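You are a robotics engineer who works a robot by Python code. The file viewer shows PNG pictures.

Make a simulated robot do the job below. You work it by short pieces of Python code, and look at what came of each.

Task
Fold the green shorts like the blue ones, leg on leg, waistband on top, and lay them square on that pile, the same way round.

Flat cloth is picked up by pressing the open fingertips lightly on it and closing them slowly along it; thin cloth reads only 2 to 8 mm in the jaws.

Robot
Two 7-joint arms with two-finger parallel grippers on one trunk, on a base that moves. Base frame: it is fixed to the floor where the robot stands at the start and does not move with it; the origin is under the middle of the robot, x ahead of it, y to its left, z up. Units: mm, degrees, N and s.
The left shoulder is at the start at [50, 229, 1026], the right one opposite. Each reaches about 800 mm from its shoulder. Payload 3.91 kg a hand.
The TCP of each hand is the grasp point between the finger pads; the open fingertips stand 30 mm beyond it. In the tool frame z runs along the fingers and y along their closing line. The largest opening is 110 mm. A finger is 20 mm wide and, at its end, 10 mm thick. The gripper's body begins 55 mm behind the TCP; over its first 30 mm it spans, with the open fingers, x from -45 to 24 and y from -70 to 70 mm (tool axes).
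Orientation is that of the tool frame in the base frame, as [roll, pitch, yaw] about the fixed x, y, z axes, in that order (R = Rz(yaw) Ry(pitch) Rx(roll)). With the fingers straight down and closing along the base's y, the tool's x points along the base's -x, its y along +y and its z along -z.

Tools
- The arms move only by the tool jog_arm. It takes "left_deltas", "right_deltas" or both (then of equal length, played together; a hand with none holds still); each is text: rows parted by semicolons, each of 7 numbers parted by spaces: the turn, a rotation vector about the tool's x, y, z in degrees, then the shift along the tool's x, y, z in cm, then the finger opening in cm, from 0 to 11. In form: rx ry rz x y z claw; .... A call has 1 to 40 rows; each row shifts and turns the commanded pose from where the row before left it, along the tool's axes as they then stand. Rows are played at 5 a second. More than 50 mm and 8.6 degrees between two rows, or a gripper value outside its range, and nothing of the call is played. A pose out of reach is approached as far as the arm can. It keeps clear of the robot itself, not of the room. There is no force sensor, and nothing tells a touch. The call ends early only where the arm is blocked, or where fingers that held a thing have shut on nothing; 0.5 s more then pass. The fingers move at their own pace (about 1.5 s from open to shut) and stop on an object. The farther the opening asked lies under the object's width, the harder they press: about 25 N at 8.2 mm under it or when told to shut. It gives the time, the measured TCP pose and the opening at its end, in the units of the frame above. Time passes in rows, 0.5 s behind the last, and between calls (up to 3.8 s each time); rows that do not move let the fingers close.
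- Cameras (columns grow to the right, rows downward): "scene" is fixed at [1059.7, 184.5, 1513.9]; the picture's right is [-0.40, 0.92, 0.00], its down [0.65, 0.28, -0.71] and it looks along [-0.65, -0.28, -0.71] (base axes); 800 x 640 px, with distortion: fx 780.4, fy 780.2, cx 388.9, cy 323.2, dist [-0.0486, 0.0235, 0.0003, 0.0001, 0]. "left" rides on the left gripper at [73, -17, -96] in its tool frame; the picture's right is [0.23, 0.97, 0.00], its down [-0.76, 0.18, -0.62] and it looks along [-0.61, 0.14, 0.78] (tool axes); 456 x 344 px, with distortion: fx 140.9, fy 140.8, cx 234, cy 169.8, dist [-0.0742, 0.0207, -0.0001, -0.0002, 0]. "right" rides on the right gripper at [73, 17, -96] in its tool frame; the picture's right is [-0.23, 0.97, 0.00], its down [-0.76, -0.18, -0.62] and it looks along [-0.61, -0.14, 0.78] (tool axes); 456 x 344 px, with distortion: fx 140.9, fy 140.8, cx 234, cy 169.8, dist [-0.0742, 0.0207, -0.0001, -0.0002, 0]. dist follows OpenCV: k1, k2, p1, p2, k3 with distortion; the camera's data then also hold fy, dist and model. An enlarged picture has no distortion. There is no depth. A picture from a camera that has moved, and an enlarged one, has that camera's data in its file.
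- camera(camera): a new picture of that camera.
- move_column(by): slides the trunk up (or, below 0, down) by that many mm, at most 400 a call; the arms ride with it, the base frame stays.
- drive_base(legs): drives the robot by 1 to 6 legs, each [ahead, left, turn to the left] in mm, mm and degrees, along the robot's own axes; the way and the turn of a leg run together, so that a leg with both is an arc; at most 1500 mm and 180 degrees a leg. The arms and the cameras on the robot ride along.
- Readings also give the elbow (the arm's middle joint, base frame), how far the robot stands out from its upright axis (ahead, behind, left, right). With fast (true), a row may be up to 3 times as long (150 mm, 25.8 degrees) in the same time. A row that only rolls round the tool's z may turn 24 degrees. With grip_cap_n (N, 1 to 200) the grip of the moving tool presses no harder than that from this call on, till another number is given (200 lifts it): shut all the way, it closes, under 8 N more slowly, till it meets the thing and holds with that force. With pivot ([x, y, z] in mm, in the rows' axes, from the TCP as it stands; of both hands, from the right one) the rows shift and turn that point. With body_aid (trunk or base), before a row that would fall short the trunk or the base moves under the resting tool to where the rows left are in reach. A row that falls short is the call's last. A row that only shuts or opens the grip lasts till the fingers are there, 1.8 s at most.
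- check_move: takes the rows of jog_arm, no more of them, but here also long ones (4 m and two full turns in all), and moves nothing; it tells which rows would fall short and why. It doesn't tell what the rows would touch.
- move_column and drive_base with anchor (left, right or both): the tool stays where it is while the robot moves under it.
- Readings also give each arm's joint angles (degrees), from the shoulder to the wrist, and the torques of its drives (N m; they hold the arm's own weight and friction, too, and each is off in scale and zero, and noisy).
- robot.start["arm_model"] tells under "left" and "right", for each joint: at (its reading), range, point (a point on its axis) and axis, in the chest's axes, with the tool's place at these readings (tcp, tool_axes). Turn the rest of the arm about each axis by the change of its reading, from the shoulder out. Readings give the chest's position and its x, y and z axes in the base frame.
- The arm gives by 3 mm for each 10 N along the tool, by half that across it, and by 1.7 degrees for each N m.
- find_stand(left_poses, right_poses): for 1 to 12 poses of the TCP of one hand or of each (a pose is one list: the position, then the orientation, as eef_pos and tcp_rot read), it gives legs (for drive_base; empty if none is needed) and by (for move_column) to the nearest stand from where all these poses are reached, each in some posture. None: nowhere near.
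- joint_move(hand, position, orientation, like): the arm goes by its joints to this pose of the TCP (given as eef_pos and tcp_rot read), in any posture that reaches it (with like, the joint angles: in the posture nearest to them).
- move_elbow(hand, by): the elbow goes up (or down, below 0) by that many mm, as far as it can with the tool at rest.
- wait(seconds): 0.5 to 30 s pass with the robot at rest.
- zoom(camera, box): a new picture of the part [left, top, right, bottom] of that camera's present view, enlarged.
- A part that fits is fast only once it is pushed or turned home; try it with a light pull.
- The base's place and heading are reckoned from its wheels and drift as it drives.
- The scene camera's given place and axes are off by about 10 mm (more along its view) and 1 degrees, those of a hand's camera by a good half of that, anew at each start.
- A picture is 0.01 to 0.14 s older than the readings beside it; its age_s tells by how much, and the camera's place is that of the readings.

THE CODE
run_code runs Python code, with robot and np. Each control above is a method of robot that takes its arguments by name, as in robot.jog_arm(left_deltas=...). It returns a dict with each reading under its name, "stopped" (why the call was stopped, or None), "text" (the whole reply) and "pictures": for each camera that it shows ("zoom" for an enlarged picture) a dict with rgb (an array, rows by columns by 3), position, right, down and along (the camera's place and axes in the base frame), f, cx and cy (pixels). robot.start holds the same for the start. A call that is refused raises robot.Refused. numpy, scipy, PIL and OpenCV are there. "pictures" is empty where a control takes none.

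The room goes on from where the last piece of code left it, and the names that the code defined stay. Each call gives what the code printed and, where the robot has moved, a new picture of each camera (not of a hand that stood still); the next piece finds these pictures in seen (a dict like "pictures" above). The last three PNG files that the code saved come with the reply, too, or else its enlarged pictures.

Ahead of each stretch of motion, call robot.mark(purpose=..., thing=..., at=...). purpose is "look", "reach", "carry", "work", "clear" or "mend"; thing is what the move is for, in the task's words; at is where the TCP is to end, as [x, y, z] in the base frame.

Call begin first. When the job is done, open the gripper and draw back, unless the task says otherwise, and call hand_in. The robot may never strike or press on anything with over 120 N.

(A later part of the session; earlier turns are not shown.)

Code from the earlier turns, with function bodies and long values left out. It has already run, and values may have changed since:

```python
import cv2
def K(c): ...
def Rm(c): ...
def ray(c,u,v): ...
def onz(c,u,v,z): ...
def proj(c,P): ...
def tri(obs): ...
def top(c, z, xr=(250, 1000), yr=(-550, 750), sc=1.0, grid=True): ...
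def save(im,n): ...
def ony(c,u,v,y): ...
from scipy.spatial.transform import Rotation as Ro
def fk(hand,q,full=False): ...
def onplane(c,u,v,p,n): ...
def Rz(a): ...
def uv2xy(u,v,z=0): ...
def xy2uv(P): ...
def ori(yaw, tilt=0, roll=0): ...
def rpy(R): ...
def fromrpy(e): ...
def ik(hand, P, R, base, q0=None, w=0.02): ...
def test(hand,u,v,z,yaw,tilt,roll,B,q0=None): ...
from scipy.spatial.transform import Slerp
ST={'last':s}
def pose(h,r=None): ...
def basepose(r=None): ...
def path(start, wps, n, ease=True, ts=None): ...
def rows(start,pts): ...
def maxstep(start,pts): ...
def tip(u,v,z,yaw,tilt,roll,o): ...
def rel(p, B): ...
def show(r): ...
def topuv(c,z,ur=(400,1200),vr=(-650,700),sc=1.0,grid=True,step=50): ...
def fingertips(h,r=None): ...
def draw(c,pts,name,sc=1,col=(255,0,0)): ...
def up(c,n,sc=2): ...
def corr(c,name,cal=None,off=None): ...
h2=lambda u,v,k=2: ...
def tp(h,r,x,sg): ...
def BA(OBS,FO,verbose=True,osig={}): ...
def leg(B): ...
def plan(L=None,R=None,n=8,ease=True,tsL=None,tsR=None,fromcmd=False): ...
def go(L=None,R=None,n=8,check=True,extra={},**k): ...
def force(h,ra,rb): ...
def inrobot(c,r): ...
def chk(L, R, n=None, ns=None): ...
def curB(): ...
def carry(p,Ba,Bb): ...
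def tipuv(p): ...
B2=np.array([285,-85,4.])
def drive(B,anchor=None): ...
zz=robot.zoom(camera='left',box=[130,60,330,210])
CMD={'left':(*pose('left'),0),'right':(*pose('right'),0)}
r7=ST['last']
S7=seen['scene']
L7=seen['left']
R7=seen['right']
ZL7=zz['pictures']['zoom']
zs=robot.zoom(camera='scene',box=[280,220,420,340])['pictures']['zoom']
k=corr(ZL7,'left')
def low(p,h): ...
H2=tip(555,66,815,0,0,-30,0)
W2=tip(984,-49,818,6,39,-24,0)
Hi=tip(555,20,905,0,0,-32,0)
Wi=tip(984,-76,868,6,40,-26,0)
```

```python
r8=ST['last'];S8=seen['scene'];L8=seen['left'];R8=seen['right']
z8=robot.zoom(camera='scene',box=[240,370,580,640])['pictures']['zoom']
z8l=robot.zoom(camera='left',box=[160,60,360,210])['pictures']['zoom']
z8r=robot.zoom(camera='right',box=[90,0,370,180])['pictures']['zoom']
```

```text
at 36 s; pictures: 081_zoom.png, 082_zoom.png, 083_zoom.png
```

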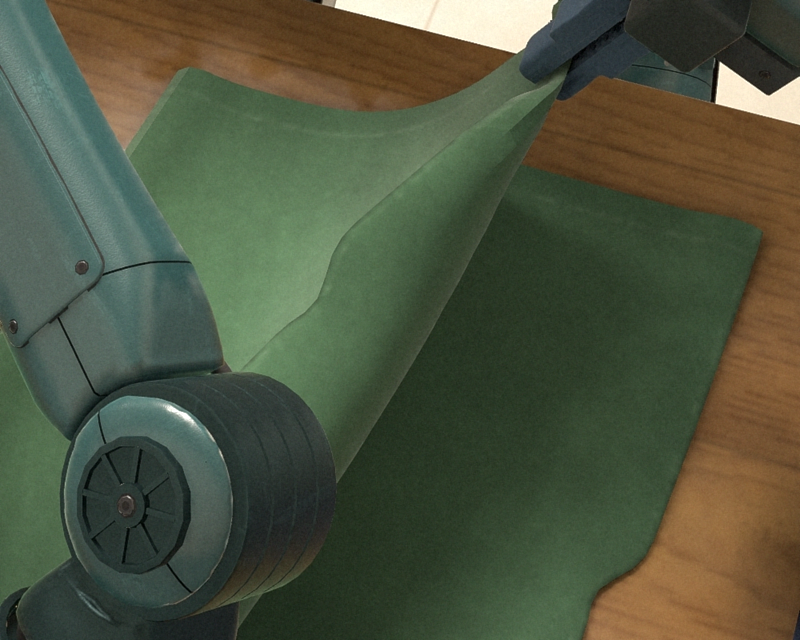

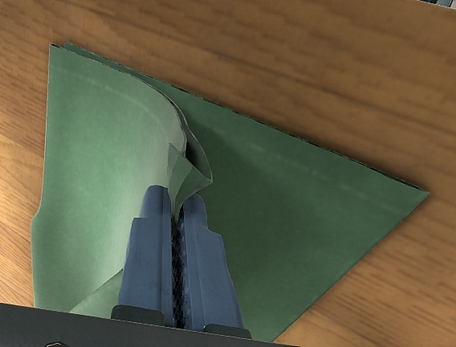

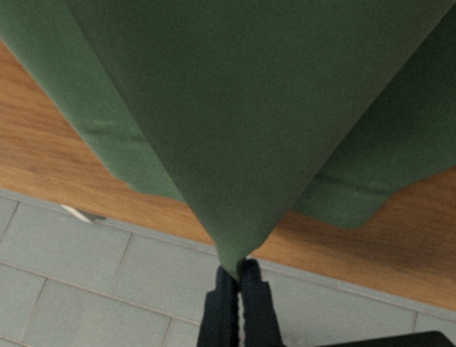

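```python
H2=tip(555,67,813,0,0,-35,0);W2=tip(984,-48,817,6,39,-28,0)
print(low(H2,'left'),low(W2,'right'))
r=go(L=[tip(555,52,855,0,0,-34,0),H2],R=[tip(984,-58,840,6,39.5,-27,0),W2],n=7,fromcmd=True,tsL=[0,.55,1],tsR=[0,.55,1])
z8=robot.zoom(camera='scene',box=[240,370,580,640])['pictures']['zoom']
z8l=robot.zoom(camera='left',box=[130,40,360,210])['pictures']['zoom']
z8r=robot.zoom(camera='right',box=[90,0,370,180])['pictures']['zoom']
```

```text
842.5 829.1
t 37.4 stopped None base [280.2, -79.0, 9.8] chest [283.2, -77.9, 1028.0] out [720.0, 300.0, 590.0, 300.0]
left tip uv [555.2  66.5 812.6] rot [-145.0, -0.1, -175.0] open 3.4 q [111.3, 73.5, -121.6, 137.2, -70.4, 50.0, -133.2] tq [7.01, -3.32, 4.27, 0.51, 0.55, 0.05, 0.13] el [ 382.  430. 1056.]
right tip uv [983.3 -47.9 817.7] rot [-145.8, 33.7, -148.0] open 4.6 q [91.4, -19.0, -122.3, 26.3, -107.4, 67.0, -134.4] tq [11.42, 0.87, 1.16, -3.19, -0.62, -0.04, -0.07] el [ 621. -185. 1024.]
left err [ 0.3 -0.5 -0.4]
right err [-0.7 -0.1  0.7]
at 37 s; pictures: scene, right, left, 086_zoom.png, 087_zoom.png, 088_zoom.png
```

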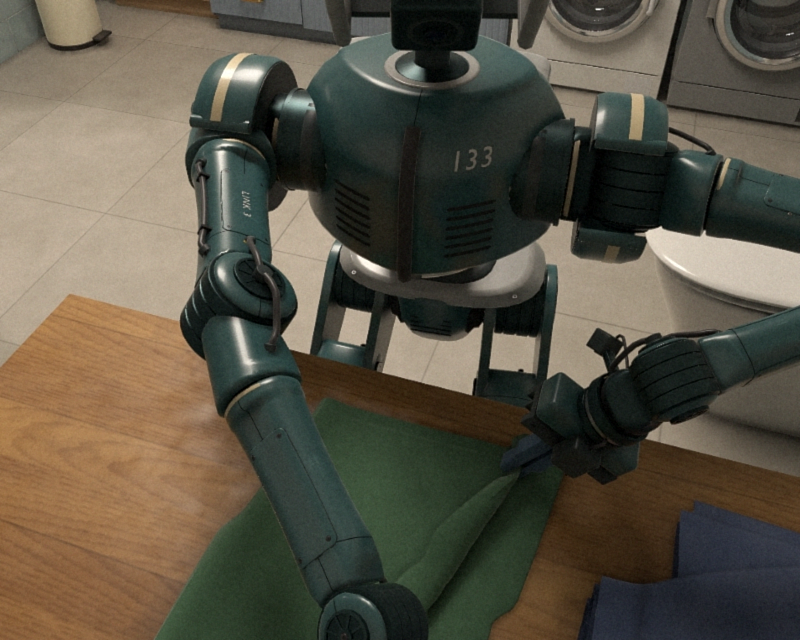

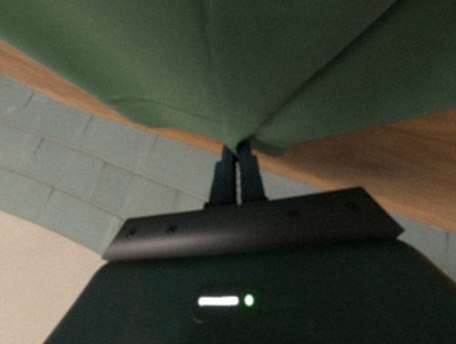

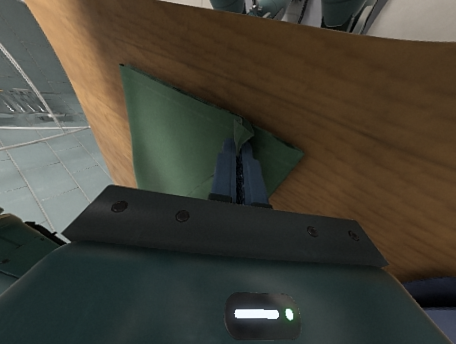

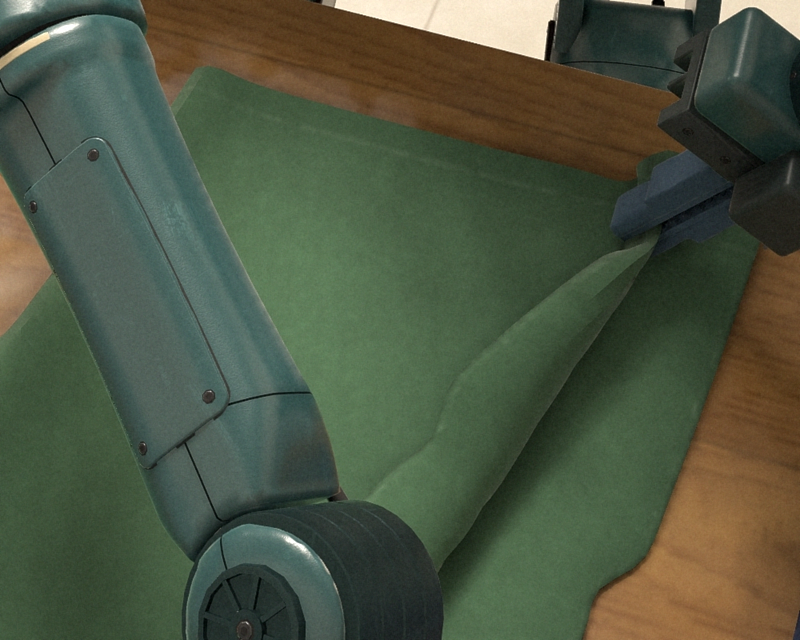

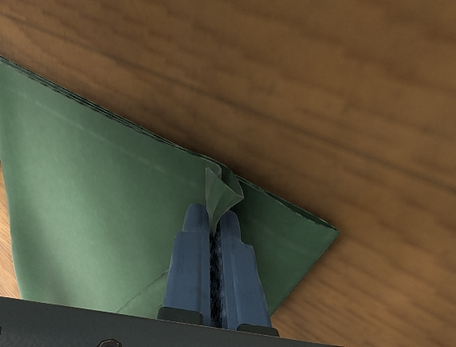

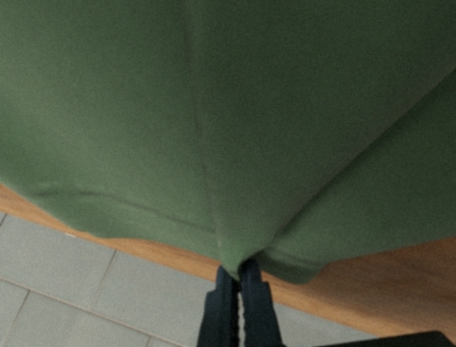

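```python
robot.mark(purpose='clear',thing='green shorts, folded-over edge',at=uv2xy(960,-5,870).round().tolist())
Lw=[tip(555,72,820,0,0,-32,30),tip(555,125,822,0,0,-22,40),tip(560,150,870,0,0,-12,50)]
Rw=[tip(984,-43,822,6,39,-23,30),tip(984,5,824,8,40,-6,40),tip(975,15,865,10,40,0,50)]
r=go(L=Lw,R=Rw,n=11,fromcmd=True,tsL=[0,.27,.7,1],tsR=[0,.27,.7,1],ease=False)
z8=robot.zoom(camera='scene',box=[140,370,600,640])['pictures']['zoom']
```

```text
t 40.2 stopped None base [280.2, -79.0, 9.8] chest [283.1, -77.7, 1026.5] out [720.0, 300.0, 590.0, 300.0]
left tip uv [559.9 150.3 870.3] rot [-167.9, 0.0, -175.0] open 50.2 q [127.7, 73.5, -117.1, 135.3, -69.2, 79.6, -126.3] tq [6.37, -5.18, 5.31, -1.89, 0.29, -0.18, -0.06] el [ 369.  429. 1084.]
right tip uv [974.5  15.2 865.2] rot [180.0, 39.8, -164.9] open 50.2 q [98.5, -8.8, -109.7, 41.5, -100.0, 55.4, -126.0] tq [11.32, 0.87, 3.23, -2.31, -0.3, -0.36, -0.09] el [ 639. -234. 1065.]
left err [-0.2  0.3  0.3]
right err [-0.5  0.2  0.2]
at 40 s; pictures: scene, right, left, 092_zoom.png
```

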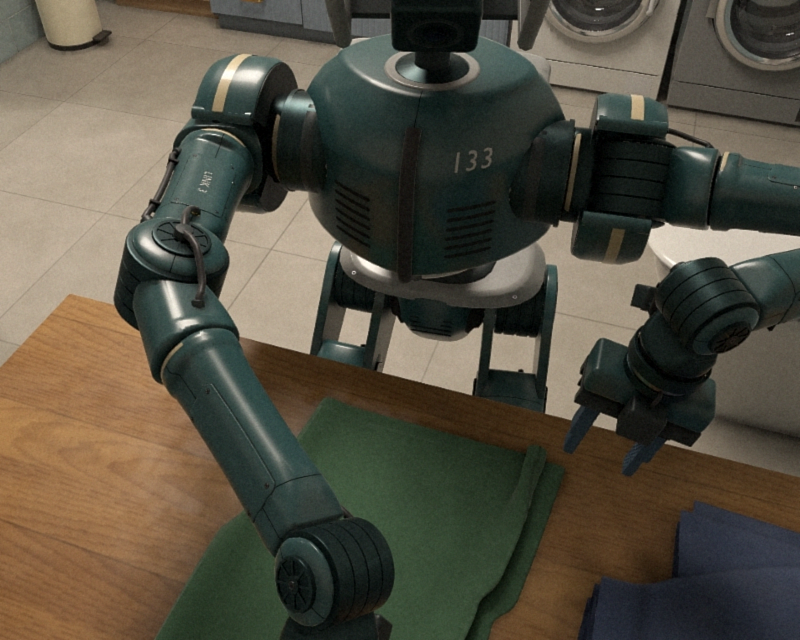

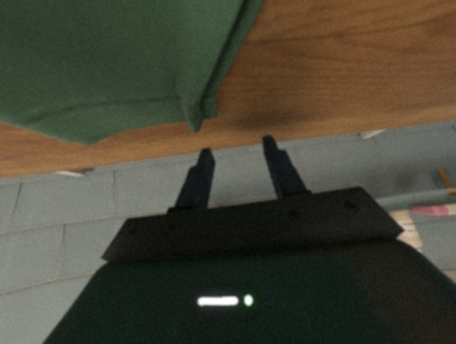

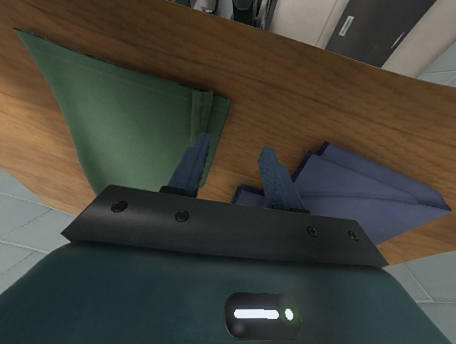

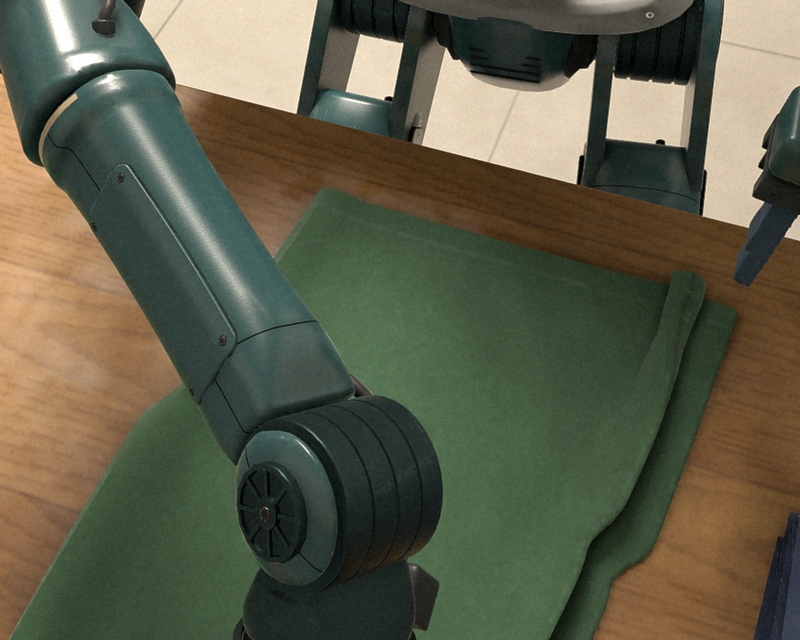

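```python
r9=ST['last'];S9=seen['scene'];L9=seen['left'];R9=seen['right']
print(r9['time_s'])
z9=robot.zoom(camera='scene',box=[450,420,600,560])['pictures']['zoom']
z9l=robot.zoom(camera='left',box=[160,65,260,145])['pictures']['zoom']
z9r=robot.zoom(camera='right',box=[140,50,260,145])['pictures']['zoom']
up(z9,'a.png',1);up(z9l,'b.png');up(z9r,'c.png')
```

```text
40.2
at 40 s; pictures: a.png, b.png, c.png
```

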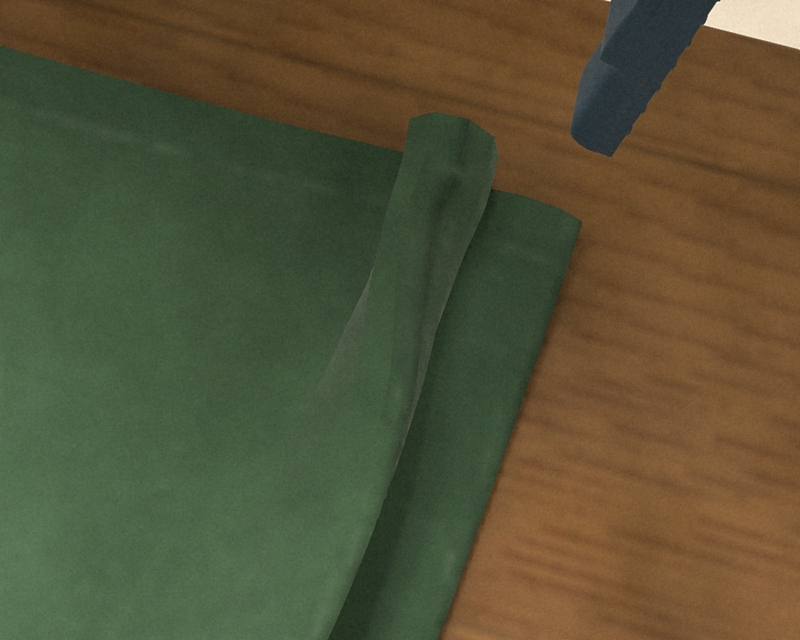

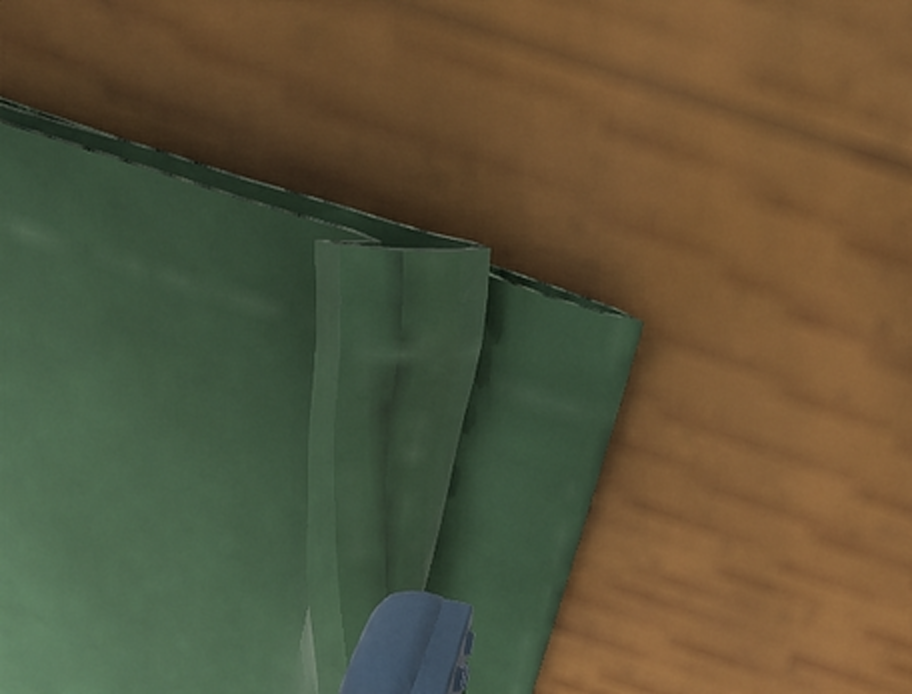

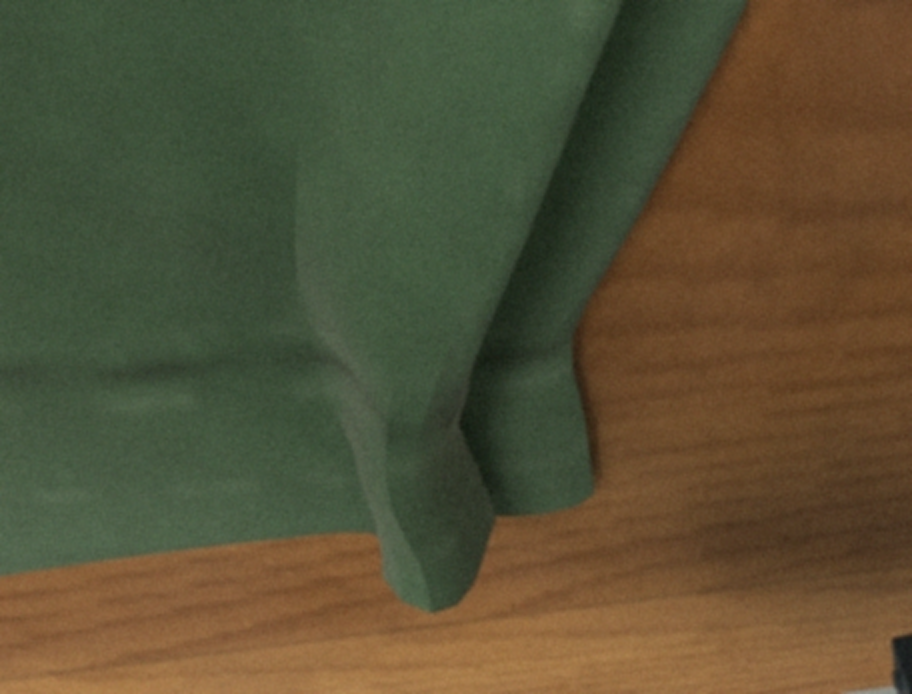

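```python
save(np.vstack([topuv(corr(R9,'right'),805,ur=(870,1100),vr=(-300,200),sc=2),topuv(corr(L9,'left'),803,ur=(480,760),vr=(-300,200),sc=2)]),'a.png')
kl=corr(z9l,'left');ks=corr(z9,'scene')
# odometry offset from the lower hem corner and the left fingertip
pS=onz(ks,581,222,800);pL=onz(kl,*h2(641,320),800); print(xy2uv(pS),xy2uv(pL))
off=pS-pL; ks2=dict(ks);ks2['position']=ks['position']-off
for nm,ul,us in [('loop inner top',h2(316,241),(410,118)),('seam',h2(403,249),(470,120)),('loop outer',h2(490,248),(496,138))]:
    P,e=tri([(kl,*ul),(ks2,*us)]);print(nm,xy2uv(P).round(1),np.round(e,1))
kr=corr(z9r,'right')
print('waist lower corner',xy2uv(onz(kr,*h2(592,495),803)),'seam lower',xy2uv(onz(kr,*h2(573,350),802)),'loop base',xy2uv(onz(kr,*h2(372,533),806)))
```

```text
[542.40724212 121.61896098 800.        ] [533.27649423 123.76265769 800.        ]
loop inner top [531.6  80.  820.2] [0.1 0.1]
seam [528.9  93.5 821.9] [0.1 0.1]
loop outer [526.8 101.6 814. ] [1.4 1.4]
waist lower corner [ 1.00389940e+03 -7.56126645e-01  8.03000000e+02] seam lower [9.68069436e+02 4.15750899e-01 8.02000000e+02] loop base [1002.62062214  -42.53866993  806.        ]
at 40 s; pictures: a.png
```

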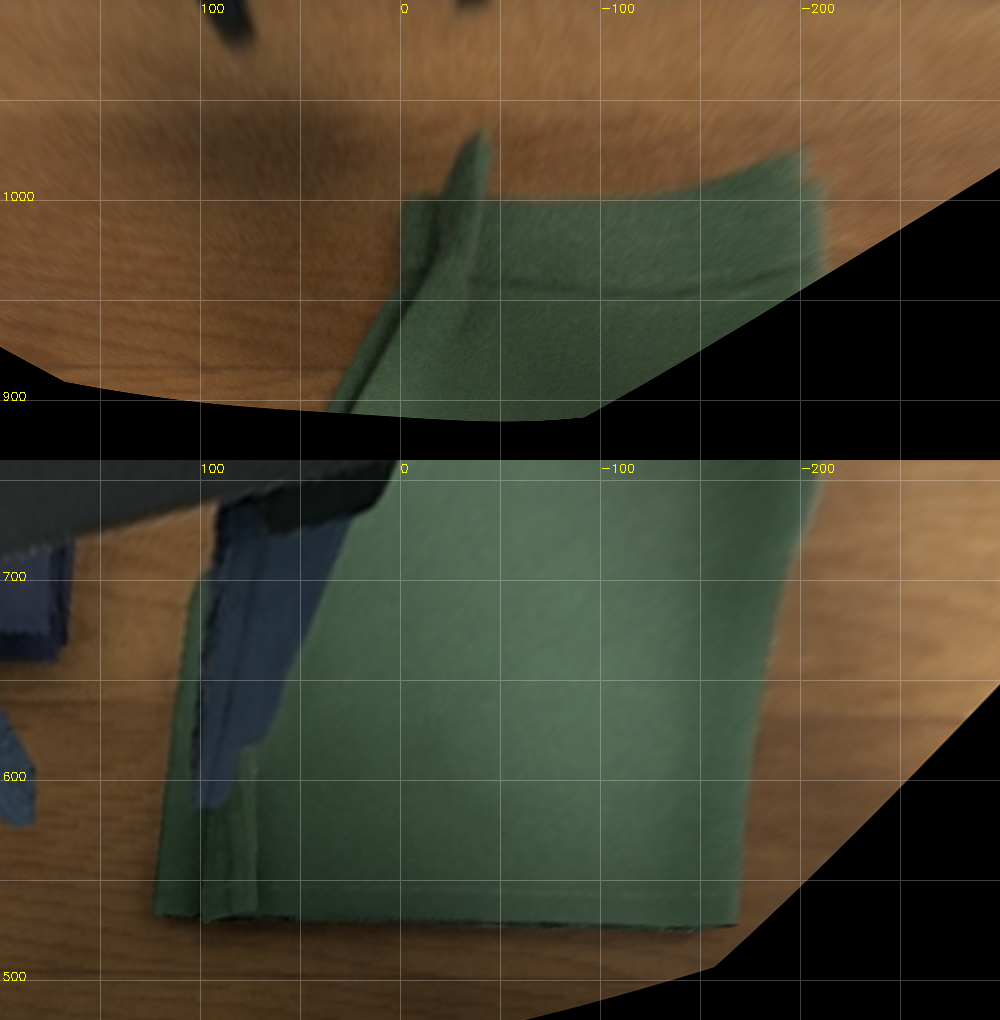

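```python
robot.mark(purpose='work',thing='smooth the two pinched corners of the green shorts',at=uv2xy(548,160,860).round().tolist())
Lw=[tip(549,100,850,0,0,-4,50),tip(546,85,828,0,0,0,50),tip(546,88,808,0,0,0,50),tip(546,150,806,0,0,0,50),tip(556,165,835,0,0,0,50)]
Rw=[tip(984,-18,852,10,40,3,50),tip(990,-33,836,10,40,5,50),tip(991,-30,818,10,40,5,50),tip(991,26,815,10,41,7,50),tip(983,33,845,10,41,7,50)]
ts=[0,.17,.28,.4,.84,1]
r=go(L=Lw,R=Rw,n=15,fromcmd=True,tsL=ts,tsR=ts,ease=False)
if r:
    z9=robot.zoom(camera='scene',box=[450,420,600,560])['pictures']['zoom']
    z9l=robot.zoom(camera='left',box=[130,65,250,160])['pictures']['zoom']
    z9r=robot.zoom(camera='right',box=[120,60,260,165])['pictures']['zoom']
```

```text
t 43.7 stopped None base [280.2, -79.0, 9.8] chest [283.1, -77.8, 1026.8] out [730.0, 300.0, 570.0, 300.0]
left tip uv [556.4 164.7 835.3] rot [180.0, 0.1, -175.0] open 50.2 q [123.3, 67.5, -119.4, 138.4, -80.6, 82.1, -117.9] tq [7.09, -4.4, 4.42, -0.54, -0.14, 0.03, 0.06] el [ 399.  419. 1093.]
right tip uv [982.6  33.5 844.6] rot [171.0, 40.4, -170.7] open 50.2 q [93.7, -9.7, -105.7, 37.3, -102.2, 50.0, -125.7] tq [11.46, 0.19, 3.05, -1.77, -0.17, -0.3, -0.09] el [ 639. -229. 1041.]
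left err [ 0.4 -0.2  0.3]
right err [-0.4  0.5 -0.3]
at 44 s; pictures: scene, right, left, 099_zoom.png, 100_zoom.png, 101_zoom.png
```

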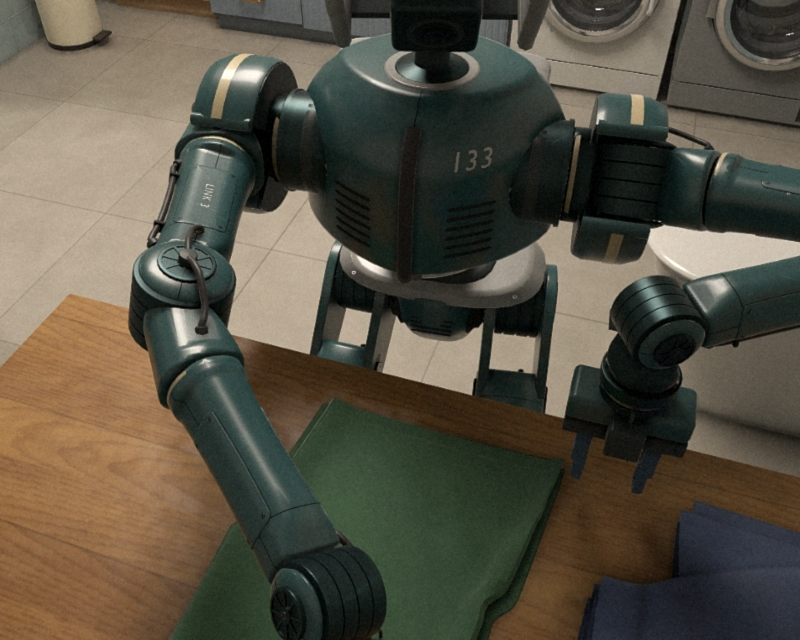

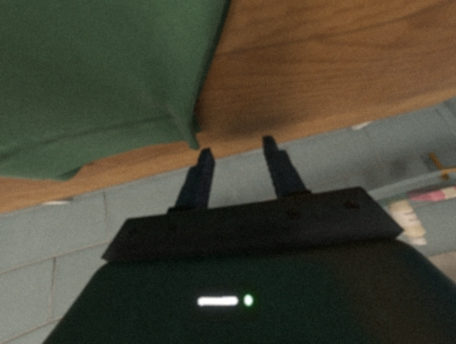

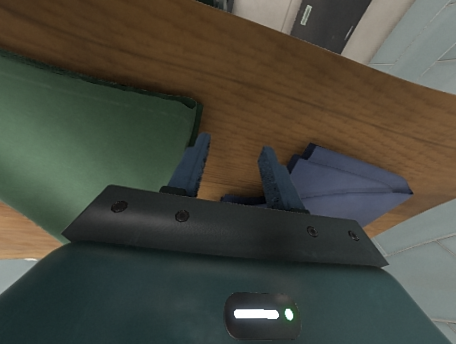

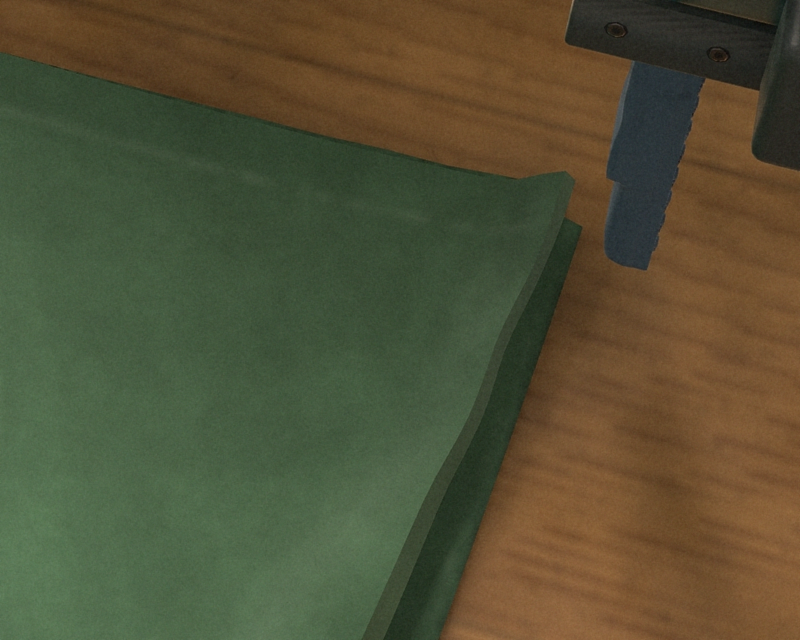

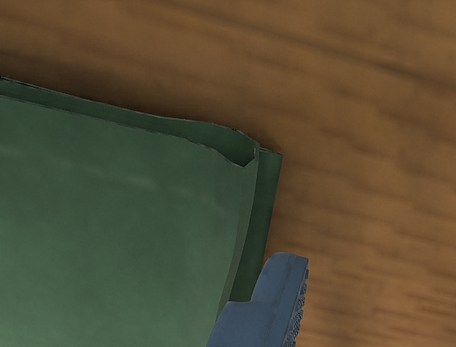

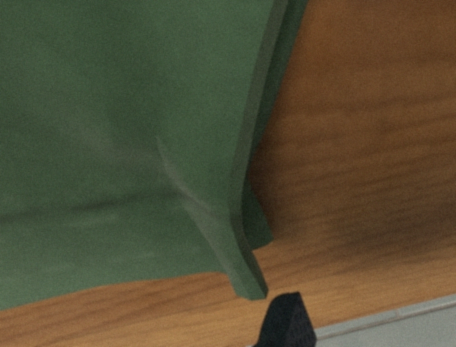

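```python
r10=ST['last'];S10=seen['scene'];L10=seen['left'];R10=seen['right']
save(np.vstack([topuv(corr(R10,'right'),805,ur=(870,1100),vr=(-300,200),sc=2),topuv(corr(S10,'scene'),803,ur=(480,850),vr=(-300,200),sc=2)]),'a.png')
save(topuv(corr(L7,'left'),817,ur=(480,950),vr=(100,600),sc=2),'b.png')
B2=curB();B3=B2+np.array([-130,0,0])
hR=tip(975,-178,870,50,36,0,50);hL=tip(972,-10,872,-45,43,0,50)
gR=tip(990,-178,803,50,36,0,50);gL=tip(990,-16,803,-45,43,0,50)
tR=tip(800,-168,1030,70,25,0,0);tL=tip(800,-24,1030,-68,28,0,0)
eR=tip(490,-170,820,100,20,-20,0);eL=tip(490,-22,820,-100,20,20,0)
for p in (hR,gR,tR,eR): print(low(p,'right'),xy2uv(p[0]-190*p[1][:,2]).round())
for p in (hL,gL,tL,eL): print(low(p,'left'),xy2uv(p[0]-190*p[1][:,2]).round())
print(chk([tip(800,120,900,-25,25,0,50),hL,gL,tL,rel(eL,B3)],[tip(975,-100,885,30,38,3,50),hR,gR,tR,rel(eR,B3)],ns=[8,8,3,9,10]))
```

```text
909.2 [ 892. -277. 1048.]
842.2 [ 907. -277.  981.]
1095.8 [ 768. -255. 1229.]
863.4 [ 433. -256. 1014.]
893.4 [ 866.   96. 1033.]
824.4 [884.  90. 964.]
1088.8 [ 761.   72. 1224.]
863.4 [ 433.   64. 1014.]
left hand would fall short: row 13, 14, 15, 16, 18, 20, 21, 22, 23, 24, 25, 27 (row 13: joint 7 at its end (1 is at the shoulder); short by 18.0 mm and 2.0 degrees; another posture of the arm reaches the last pose; with body_aid the robot looks for a place from which the rows are in reach)
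right hand would fall short: row 12, 13, 14, 15, 16, 17, 18, 19 (row 12: joint 7 at its end (1 is at the shoulder); short by 9.0 mm and 2.0 degrees; another posture of the arm reaches the last pose; with body_aid the robot looks for a place from which the rows are in reach)
at 44 s; pictures: scene, a.png, b.png
```

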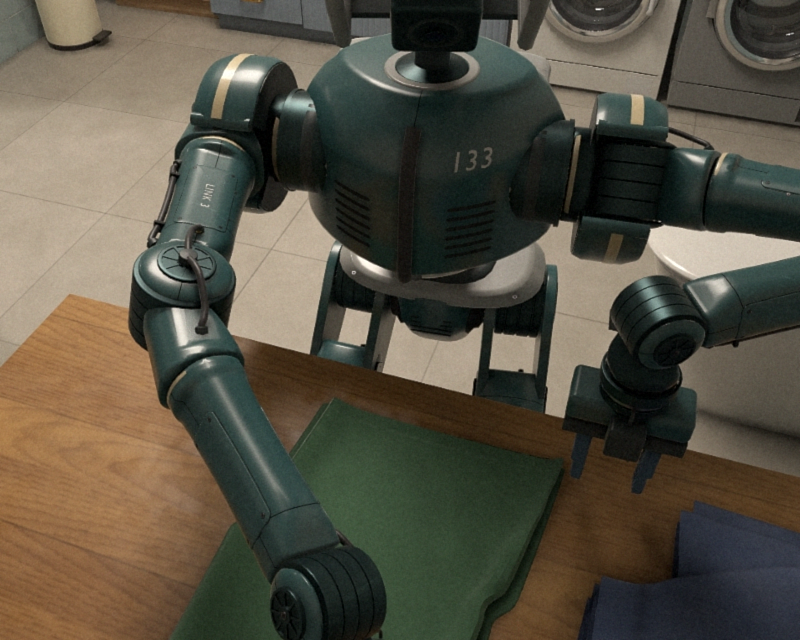

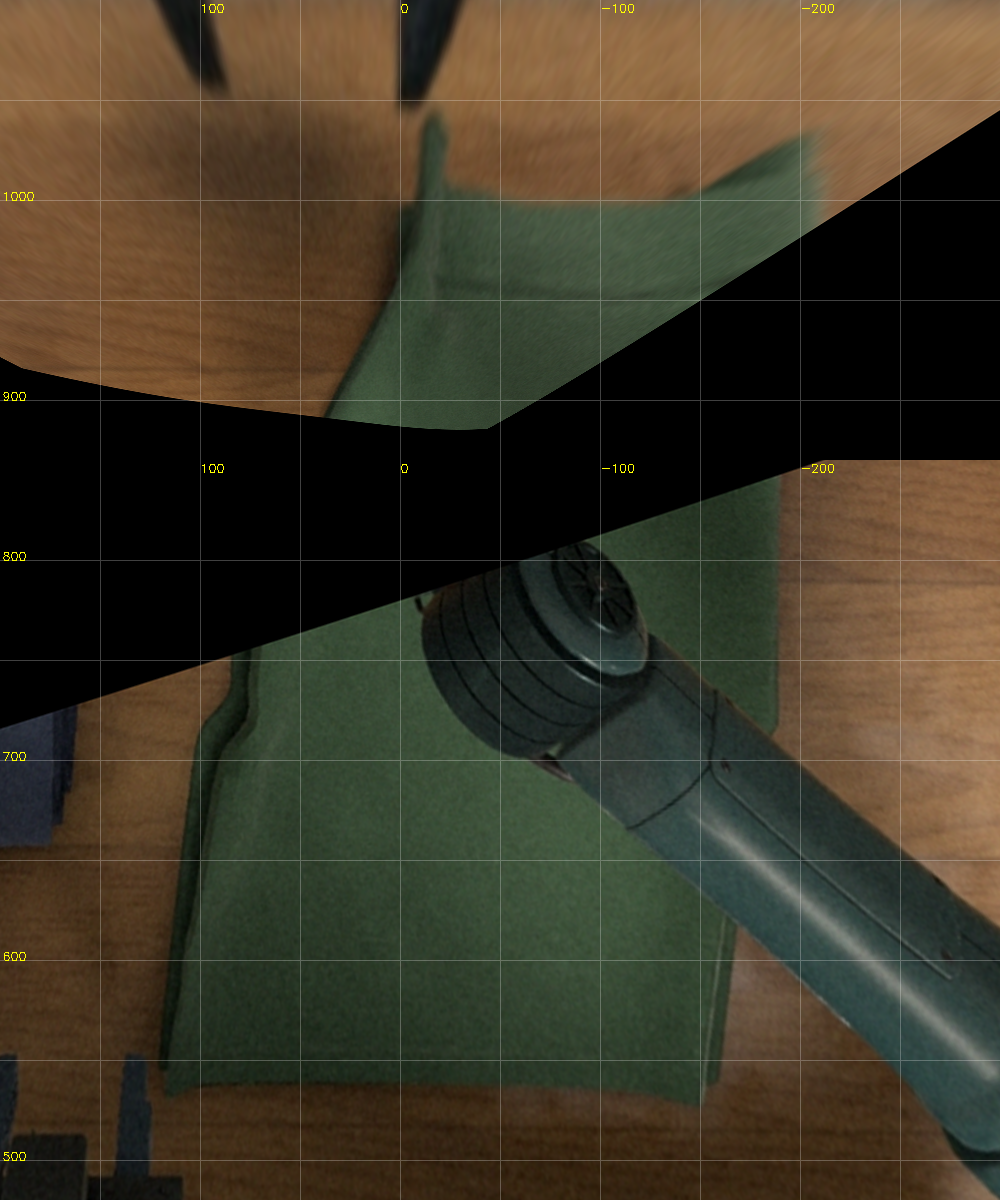

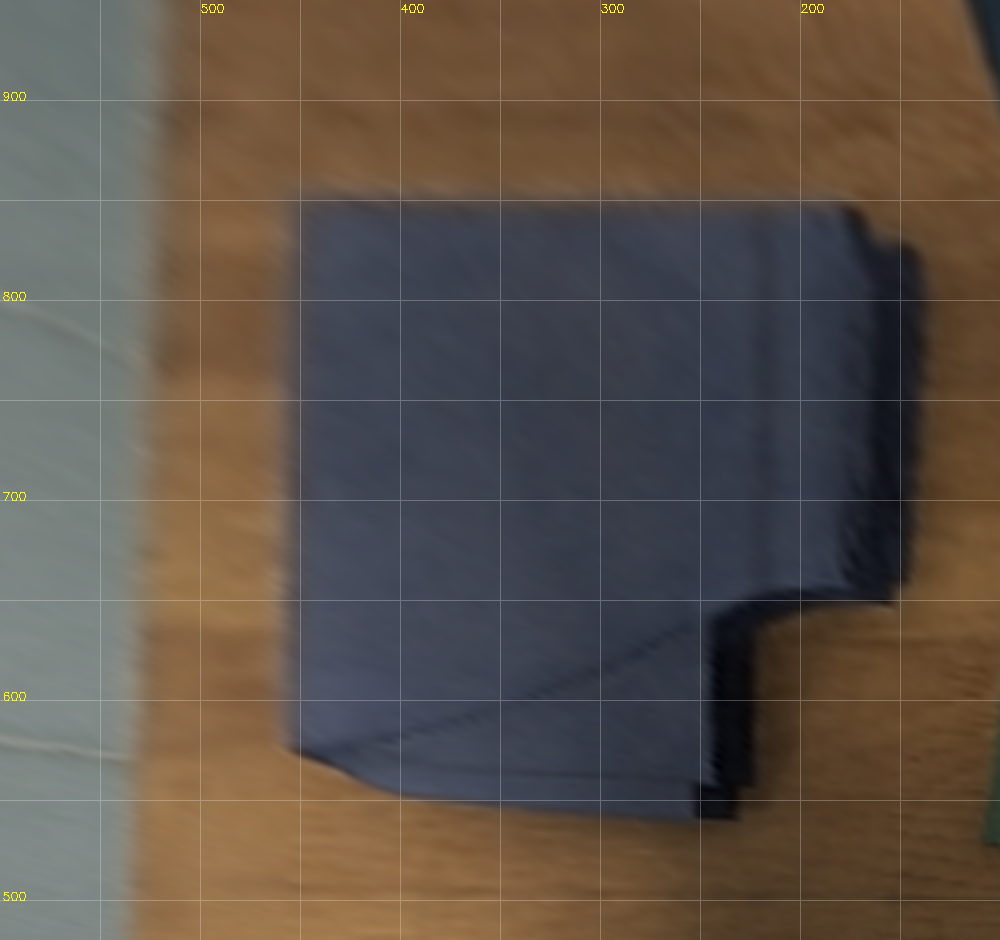

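```python
FL=np.diag([-1.,-1,1])
def tipf(*a):
    P,R,o=tip(*a); return (P,R@FL,o)
def mid(a,b,t,pos=None):
    R=Slerp([0,1],Ro.from_matrix([a[1],b[1]]))(t).as_matrix()
    P=a[0]+(b[0]-a[0])*t if pos is None else uv2xy(*pos)-30*R[:,2]
    return (P,R,a[2]+(b[2]-a[2])*t)
hR=tipf(982,-174,862,50,36,0,50);hL=tipf(982,-12,865,-47,44,0,50)
gR=tipf(990,-172,805,50,36,0,50);gL=tipf(990,-16,806,-47,44,0,50)
tR=tipf(800,-162,1030,75,28,0,0);tL=tipf(800,-24,1030,-73,30,0,0)
eR=tipf(490,-162,822,120,25,-20,0);eL=tipf(490,-24,822,-120,25,20,0)
mR=mid(CMD['right'],hR,.5,(965,-110,900));mL=mid(CMD['left'],hL,.5,(780,110,905))
for p in (mR,hR,gR,tR,eR): print(low(p,'right'),xy2uv(p[0]-190*p[1][:,2]).round())
for p in (mL,hL,gL,tL,eL): print(low(p,'left'),xy2uv(p[0]-190*p[1][:,2]).round())
print(chk([mL,hL,gL,tL,rel(eL,B3)],[mR,hR,gR,tR,rel(eR,B3)],ns=[9,9,3,9,10]))
```

```text
937.3 [ 867. -164. 1090.]
904.3 [ 899. -273. 1040.]
847.3 [ 907. -271.  983.]
1083.9 [ 773. -262. 1224.]
852.6 [ 477. -277. 1009.]
947.4 [ 766.  206. 1102.]
894.9 [ 878.  100. 1023.]
835.9 [886.  96. 964.]
1081.1 [ 768.   81. 1221.]
852.6 [ 477.   91. 1009.]
every row is in reach
at 44 s; pictures: scene
```

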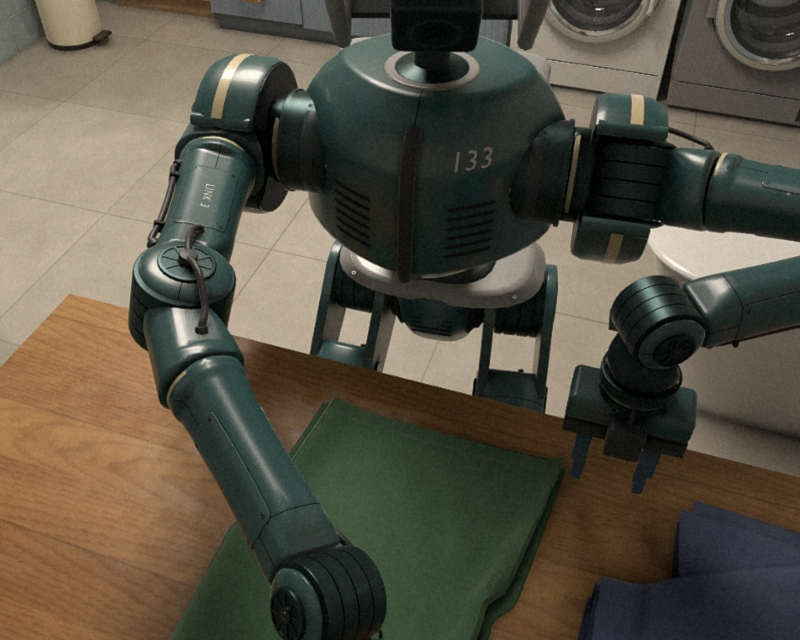

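```python
robot.mark(purpose='reach',thing='waistband of the green shorts',at=hR[0].round().tolist())
aR=mid(CMD['right'],hR,.14,(975,12,880));aL=mid(CMD['left'],hL,.14,(610,160,875))
r=go(L=[aL,mL,hL],R=[aR,mR,hR],n=23,fromcmd=True,tsL=[0,.14,.5,1],tsR=[0,.14,.5,1])
if r:
    r11=ST['last']
    z11l=robot.zoom(camera='left',box=[160,70,320,190])['pictures']['zoom']
    z11r=robot.zoom(camera='right',box=[160,70,320,190])['pictures']['zoom']
```

```text
t 48.8 stopped None base [280.2, -79.0, 9.8] chest [283.0, -77.7, 1026.7] out [750.0, 300.0, 360.0, 410.0]
left tip uv [982.2 -12.  864.6] rot [179.5, -44.0, -41.6] open 50.2 q [100.0, 13.3, -116.6, 47.9, -42.1, 39.9, -34.7] tq [18.69, 0.14, 5.0, -2.76, 0.34, -0.64, 0.0] el [ 602.  209. 1071.]
right tip uv [ 981.7 -174.3  861.9] rot [-179.6, -36.1, 54.8] open 50.2 q [90.7, 27.1, -88.7, 56.1, -78.9, 57.3, -19.2] tq [11.7, -0.28, 4.55, 0.66, 0.18, -0.4, -0.08] el [ 639. -425. 1031.]
left err [ 0.3  0.1 -0.4]
right err [-0.2 -0.4 -0.2]
at 49 s; pictures: scene, right, left, 109_zoom.png, 110_zoom.png
```

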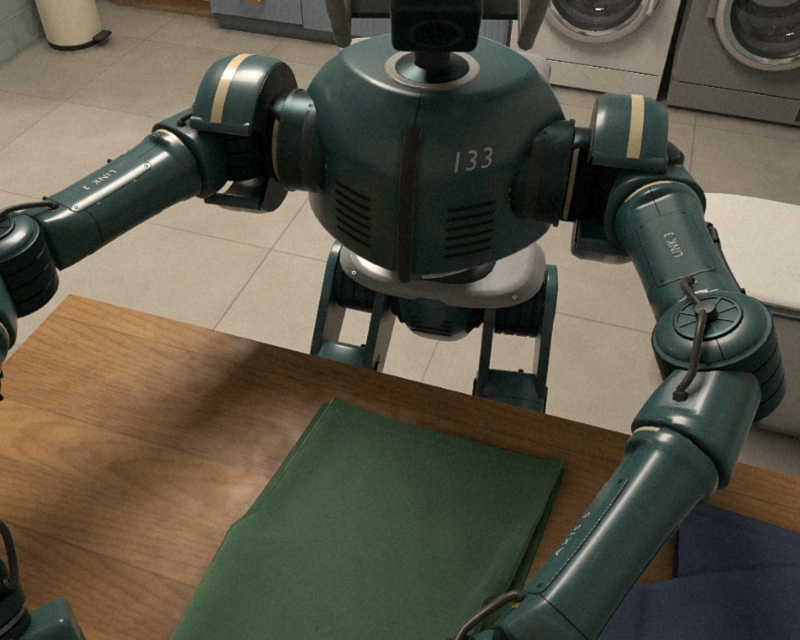

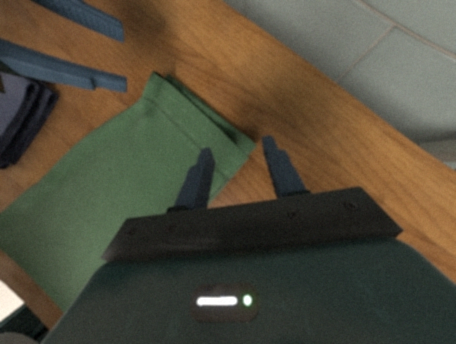

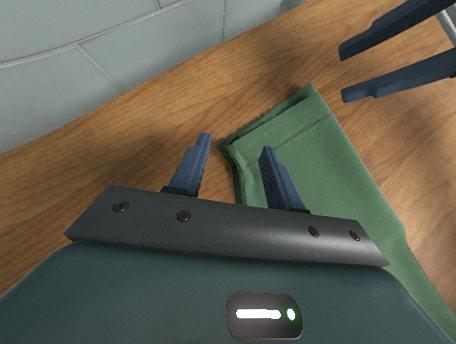

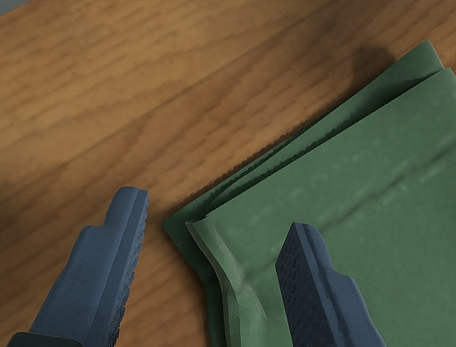

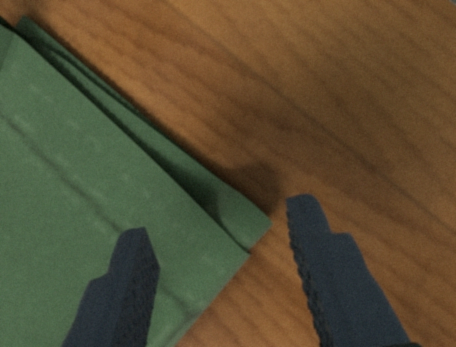

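```python
L11=seen['left'];R11=seen['right'];S11=seen['scene']
def marks(im,pts,ur,vr,sc):
    for p in pts:
        q=xy2uv(p); cv2.circle(im,(int(round((vr[1]-q[1])*sc)),int(round((ur[1]-q[0])*sc))),3,(255,0,0),-1)
    return im
def fc(p): return [p[0]+p[1]@np.array([x,sg*p[2]/2,30]) for x in (-10,10) for sg in (-1,1)]
ur=(900,1060);vr=(-240,60)
save(np.vstack([marks(topuv(corr(k,n),806,ur=ur,vr=vr,sc=3),fc(gR)+fc(gL),ur,vr,3) for k,n in ((L11,'left'),(R11,'right'))]),'a.png')
kl=corr(z11l,'left');kr=corr(z11r,'right')
for nm,a_,b_ in [('fold corner inner',(429,40),(270,222)),('fold corner top',(443,68),(249,255)),('side lower',(161,224),(24,16))]:
    P,e=tri([(kl,*a_),(kr,*b_)]);print(nm,xy2uv(P).round(1),np.round(e,1))
print(xy2uv(onz(kl,161,224,801)),xy2uv(onz(kl,186,223,825)),xy2uv(onz(kr,270,222,815)),xy2uv(onz(kr,249,255,818)))
```

```text
fold corner inner [1002.1 -182.6  823.7] [0.3 0.3]
fold corner top [ 985.  -184.6  819.5] [0.4 0.4]
side lower [1006.7   -7.3  805.2] [0.2 0.2]
[1007.27839261   -8.04541406  801.        ] [996.85299803 -13.37081554 825.        ] [1003.25422049 -182.0177629   815.        ] [ 984.651882   -184.54036272  818.        ]
at 49 s; pictures: a.png
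```

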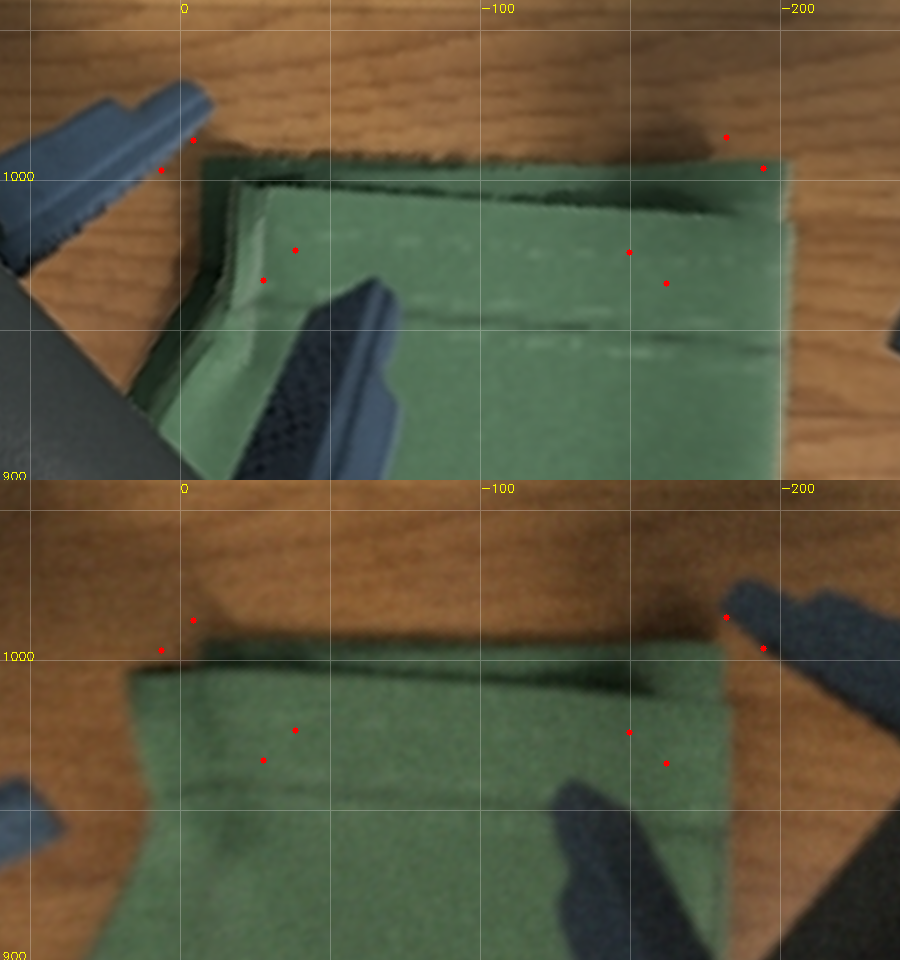

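```python
gR=tipf(982,-174,801,42,36,4,62);gL=tipf(990,-23,802,-47,44,-4.5,62)
aR=tipf(982,-175,838,44,36,4,62);aL=tipf(989,-22,840,-47,44,-4.5,62)
robot.mark(purpose='reach',thing='waistband of the green shorts',at=gR[0].round().tolist())
r=go(L=[aL,gL],R=[aR,gR],n=8,fromcmd=True,tsL=[0,.35,1],tsR=[0,.35,1])
if r:
    r12=ST['last'];print(force('left',r11,r12),force('right',r11,r12))
    z12l=robot.zoom(camera='left',box=[160,90,320,210])['pictures']['zoom']
    z12r=robot.zoom(camera='right',box=[160,90,320,210])['pictures']['zoom']
```

```text
t 50.7 stopped None base [280.2, -79.0, 9.8] chest [282.0, -77.9, 1029.1] out [760.0, 300.0, 330.0, 410.0]
left tip uv [990.3 -22.8 807.3] rot [173.8, -44.4, -37.4] open 62.3 q [89.9, 8.2, -111.6, 35.3, -39.4, 42.1, -42.2] tq [13.77, -0.23, 2.76, -1.22, -0.19, 0.04, -0.22] el [ 611.  182. 1021.]
right tip uv [ 982.1 -174.1  804.6] rot [-174.9, -36.2, 44.1] open 62.3 q [85.8, 27.1, -91.7, 56.9, -81.0, 49.6, -10.1] tq [9.02, -0.33, 3.32, 0.4, 0.04, -0.03, -0.16] el [ 638. -425. 1008.]
left err [0.  0.2 5.1]
right err [ 0.1 -0.2  3.5]
[1.6 0.2 7.2] [-1.2 -0.3  4.4]
at 51 s; pictures: scene, right, left, 114_zoom.png, 115_zoom.png
```

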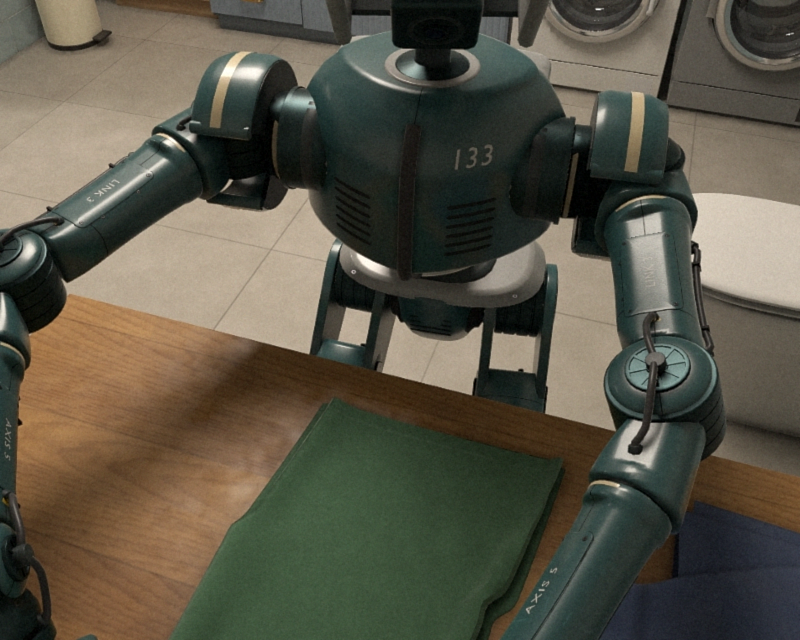

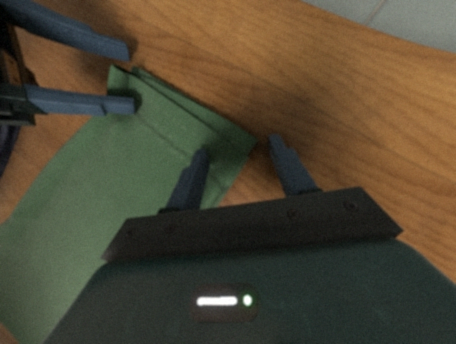

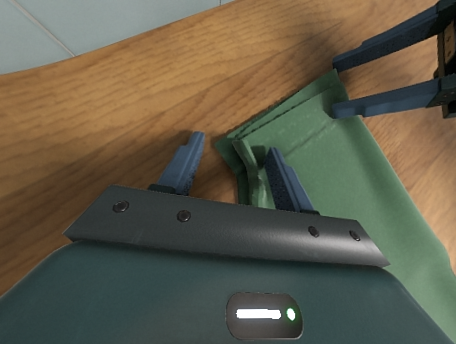

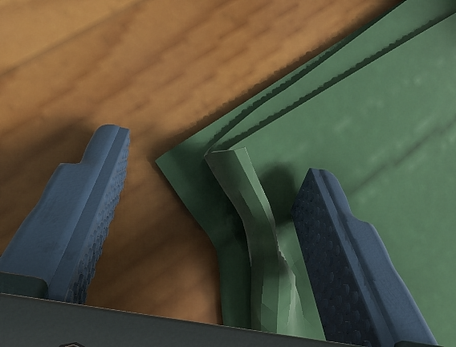

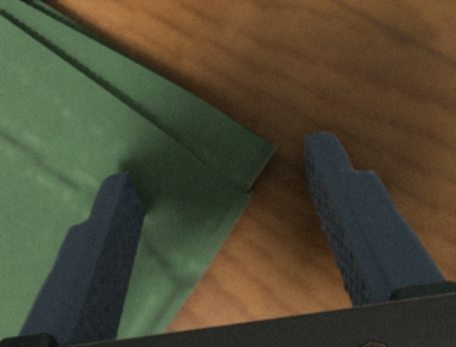

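```python
cR=tipf(982-24*.669,-174+24*.743,800,42,36,4,0);cL=tipf(990-23*.731,-23-23*.682,802,-47,44,-4.5,0)
robot.mark(purpose='work',thing='pinch the waistband of the green shorts',at=cR[0].round().tolist())
r=go(L=[cL],R=[cR],n=10,ease=False,fromcmd=True)
r13=ST['last'];print(force('left',r11,r13),force('right',r11,r13))
z12l=robot.zoom(camera='left',box=[170,90,400,210])['pictures']['zoom']
z12r=robot.zoom(camera='right',box=[80,50,300,210])['pictures']['zoom']
```

```text
t 53.1 stopped None base [280.2, -79.0, 9.8] chest [282.0, -77.9, 1028.9] out [730.0, 300.0, 340.0, 420.0]
left tip uv [975.  -38.3 809. ] rot [173.8, -44.6, -37.4] open 6.8 q [92.5, 10.7, -114.2, 45.1, -41.4, 36.9, -36.3] tq [12.85, -0.06, 1.99, -0.29, -0.26, 0.52, 0.0] el [ 610.  196. 1034.]
right tip uv [ 966.4 -155.8  806.3] rot [-175.0, -36.5, 43.9] open 8.0 q [86.8, 28.0, -93.5, 63.2, -84.4, 47.8, -2.9] tq [7.67, -0.92, 2.06, 0.8, 0.17, 0.66, -0.02] el [ 637. -430. 1012.]
left err [1.5 0.6 6.7]
right err [0.2 0.2 6.1]
[ 4.9 -1.2  7.7] [ 0.3 -0.8  6.5]
at 53 s; pictures: scene, right, left, 119_zoom.png, 120_zoom.png
```

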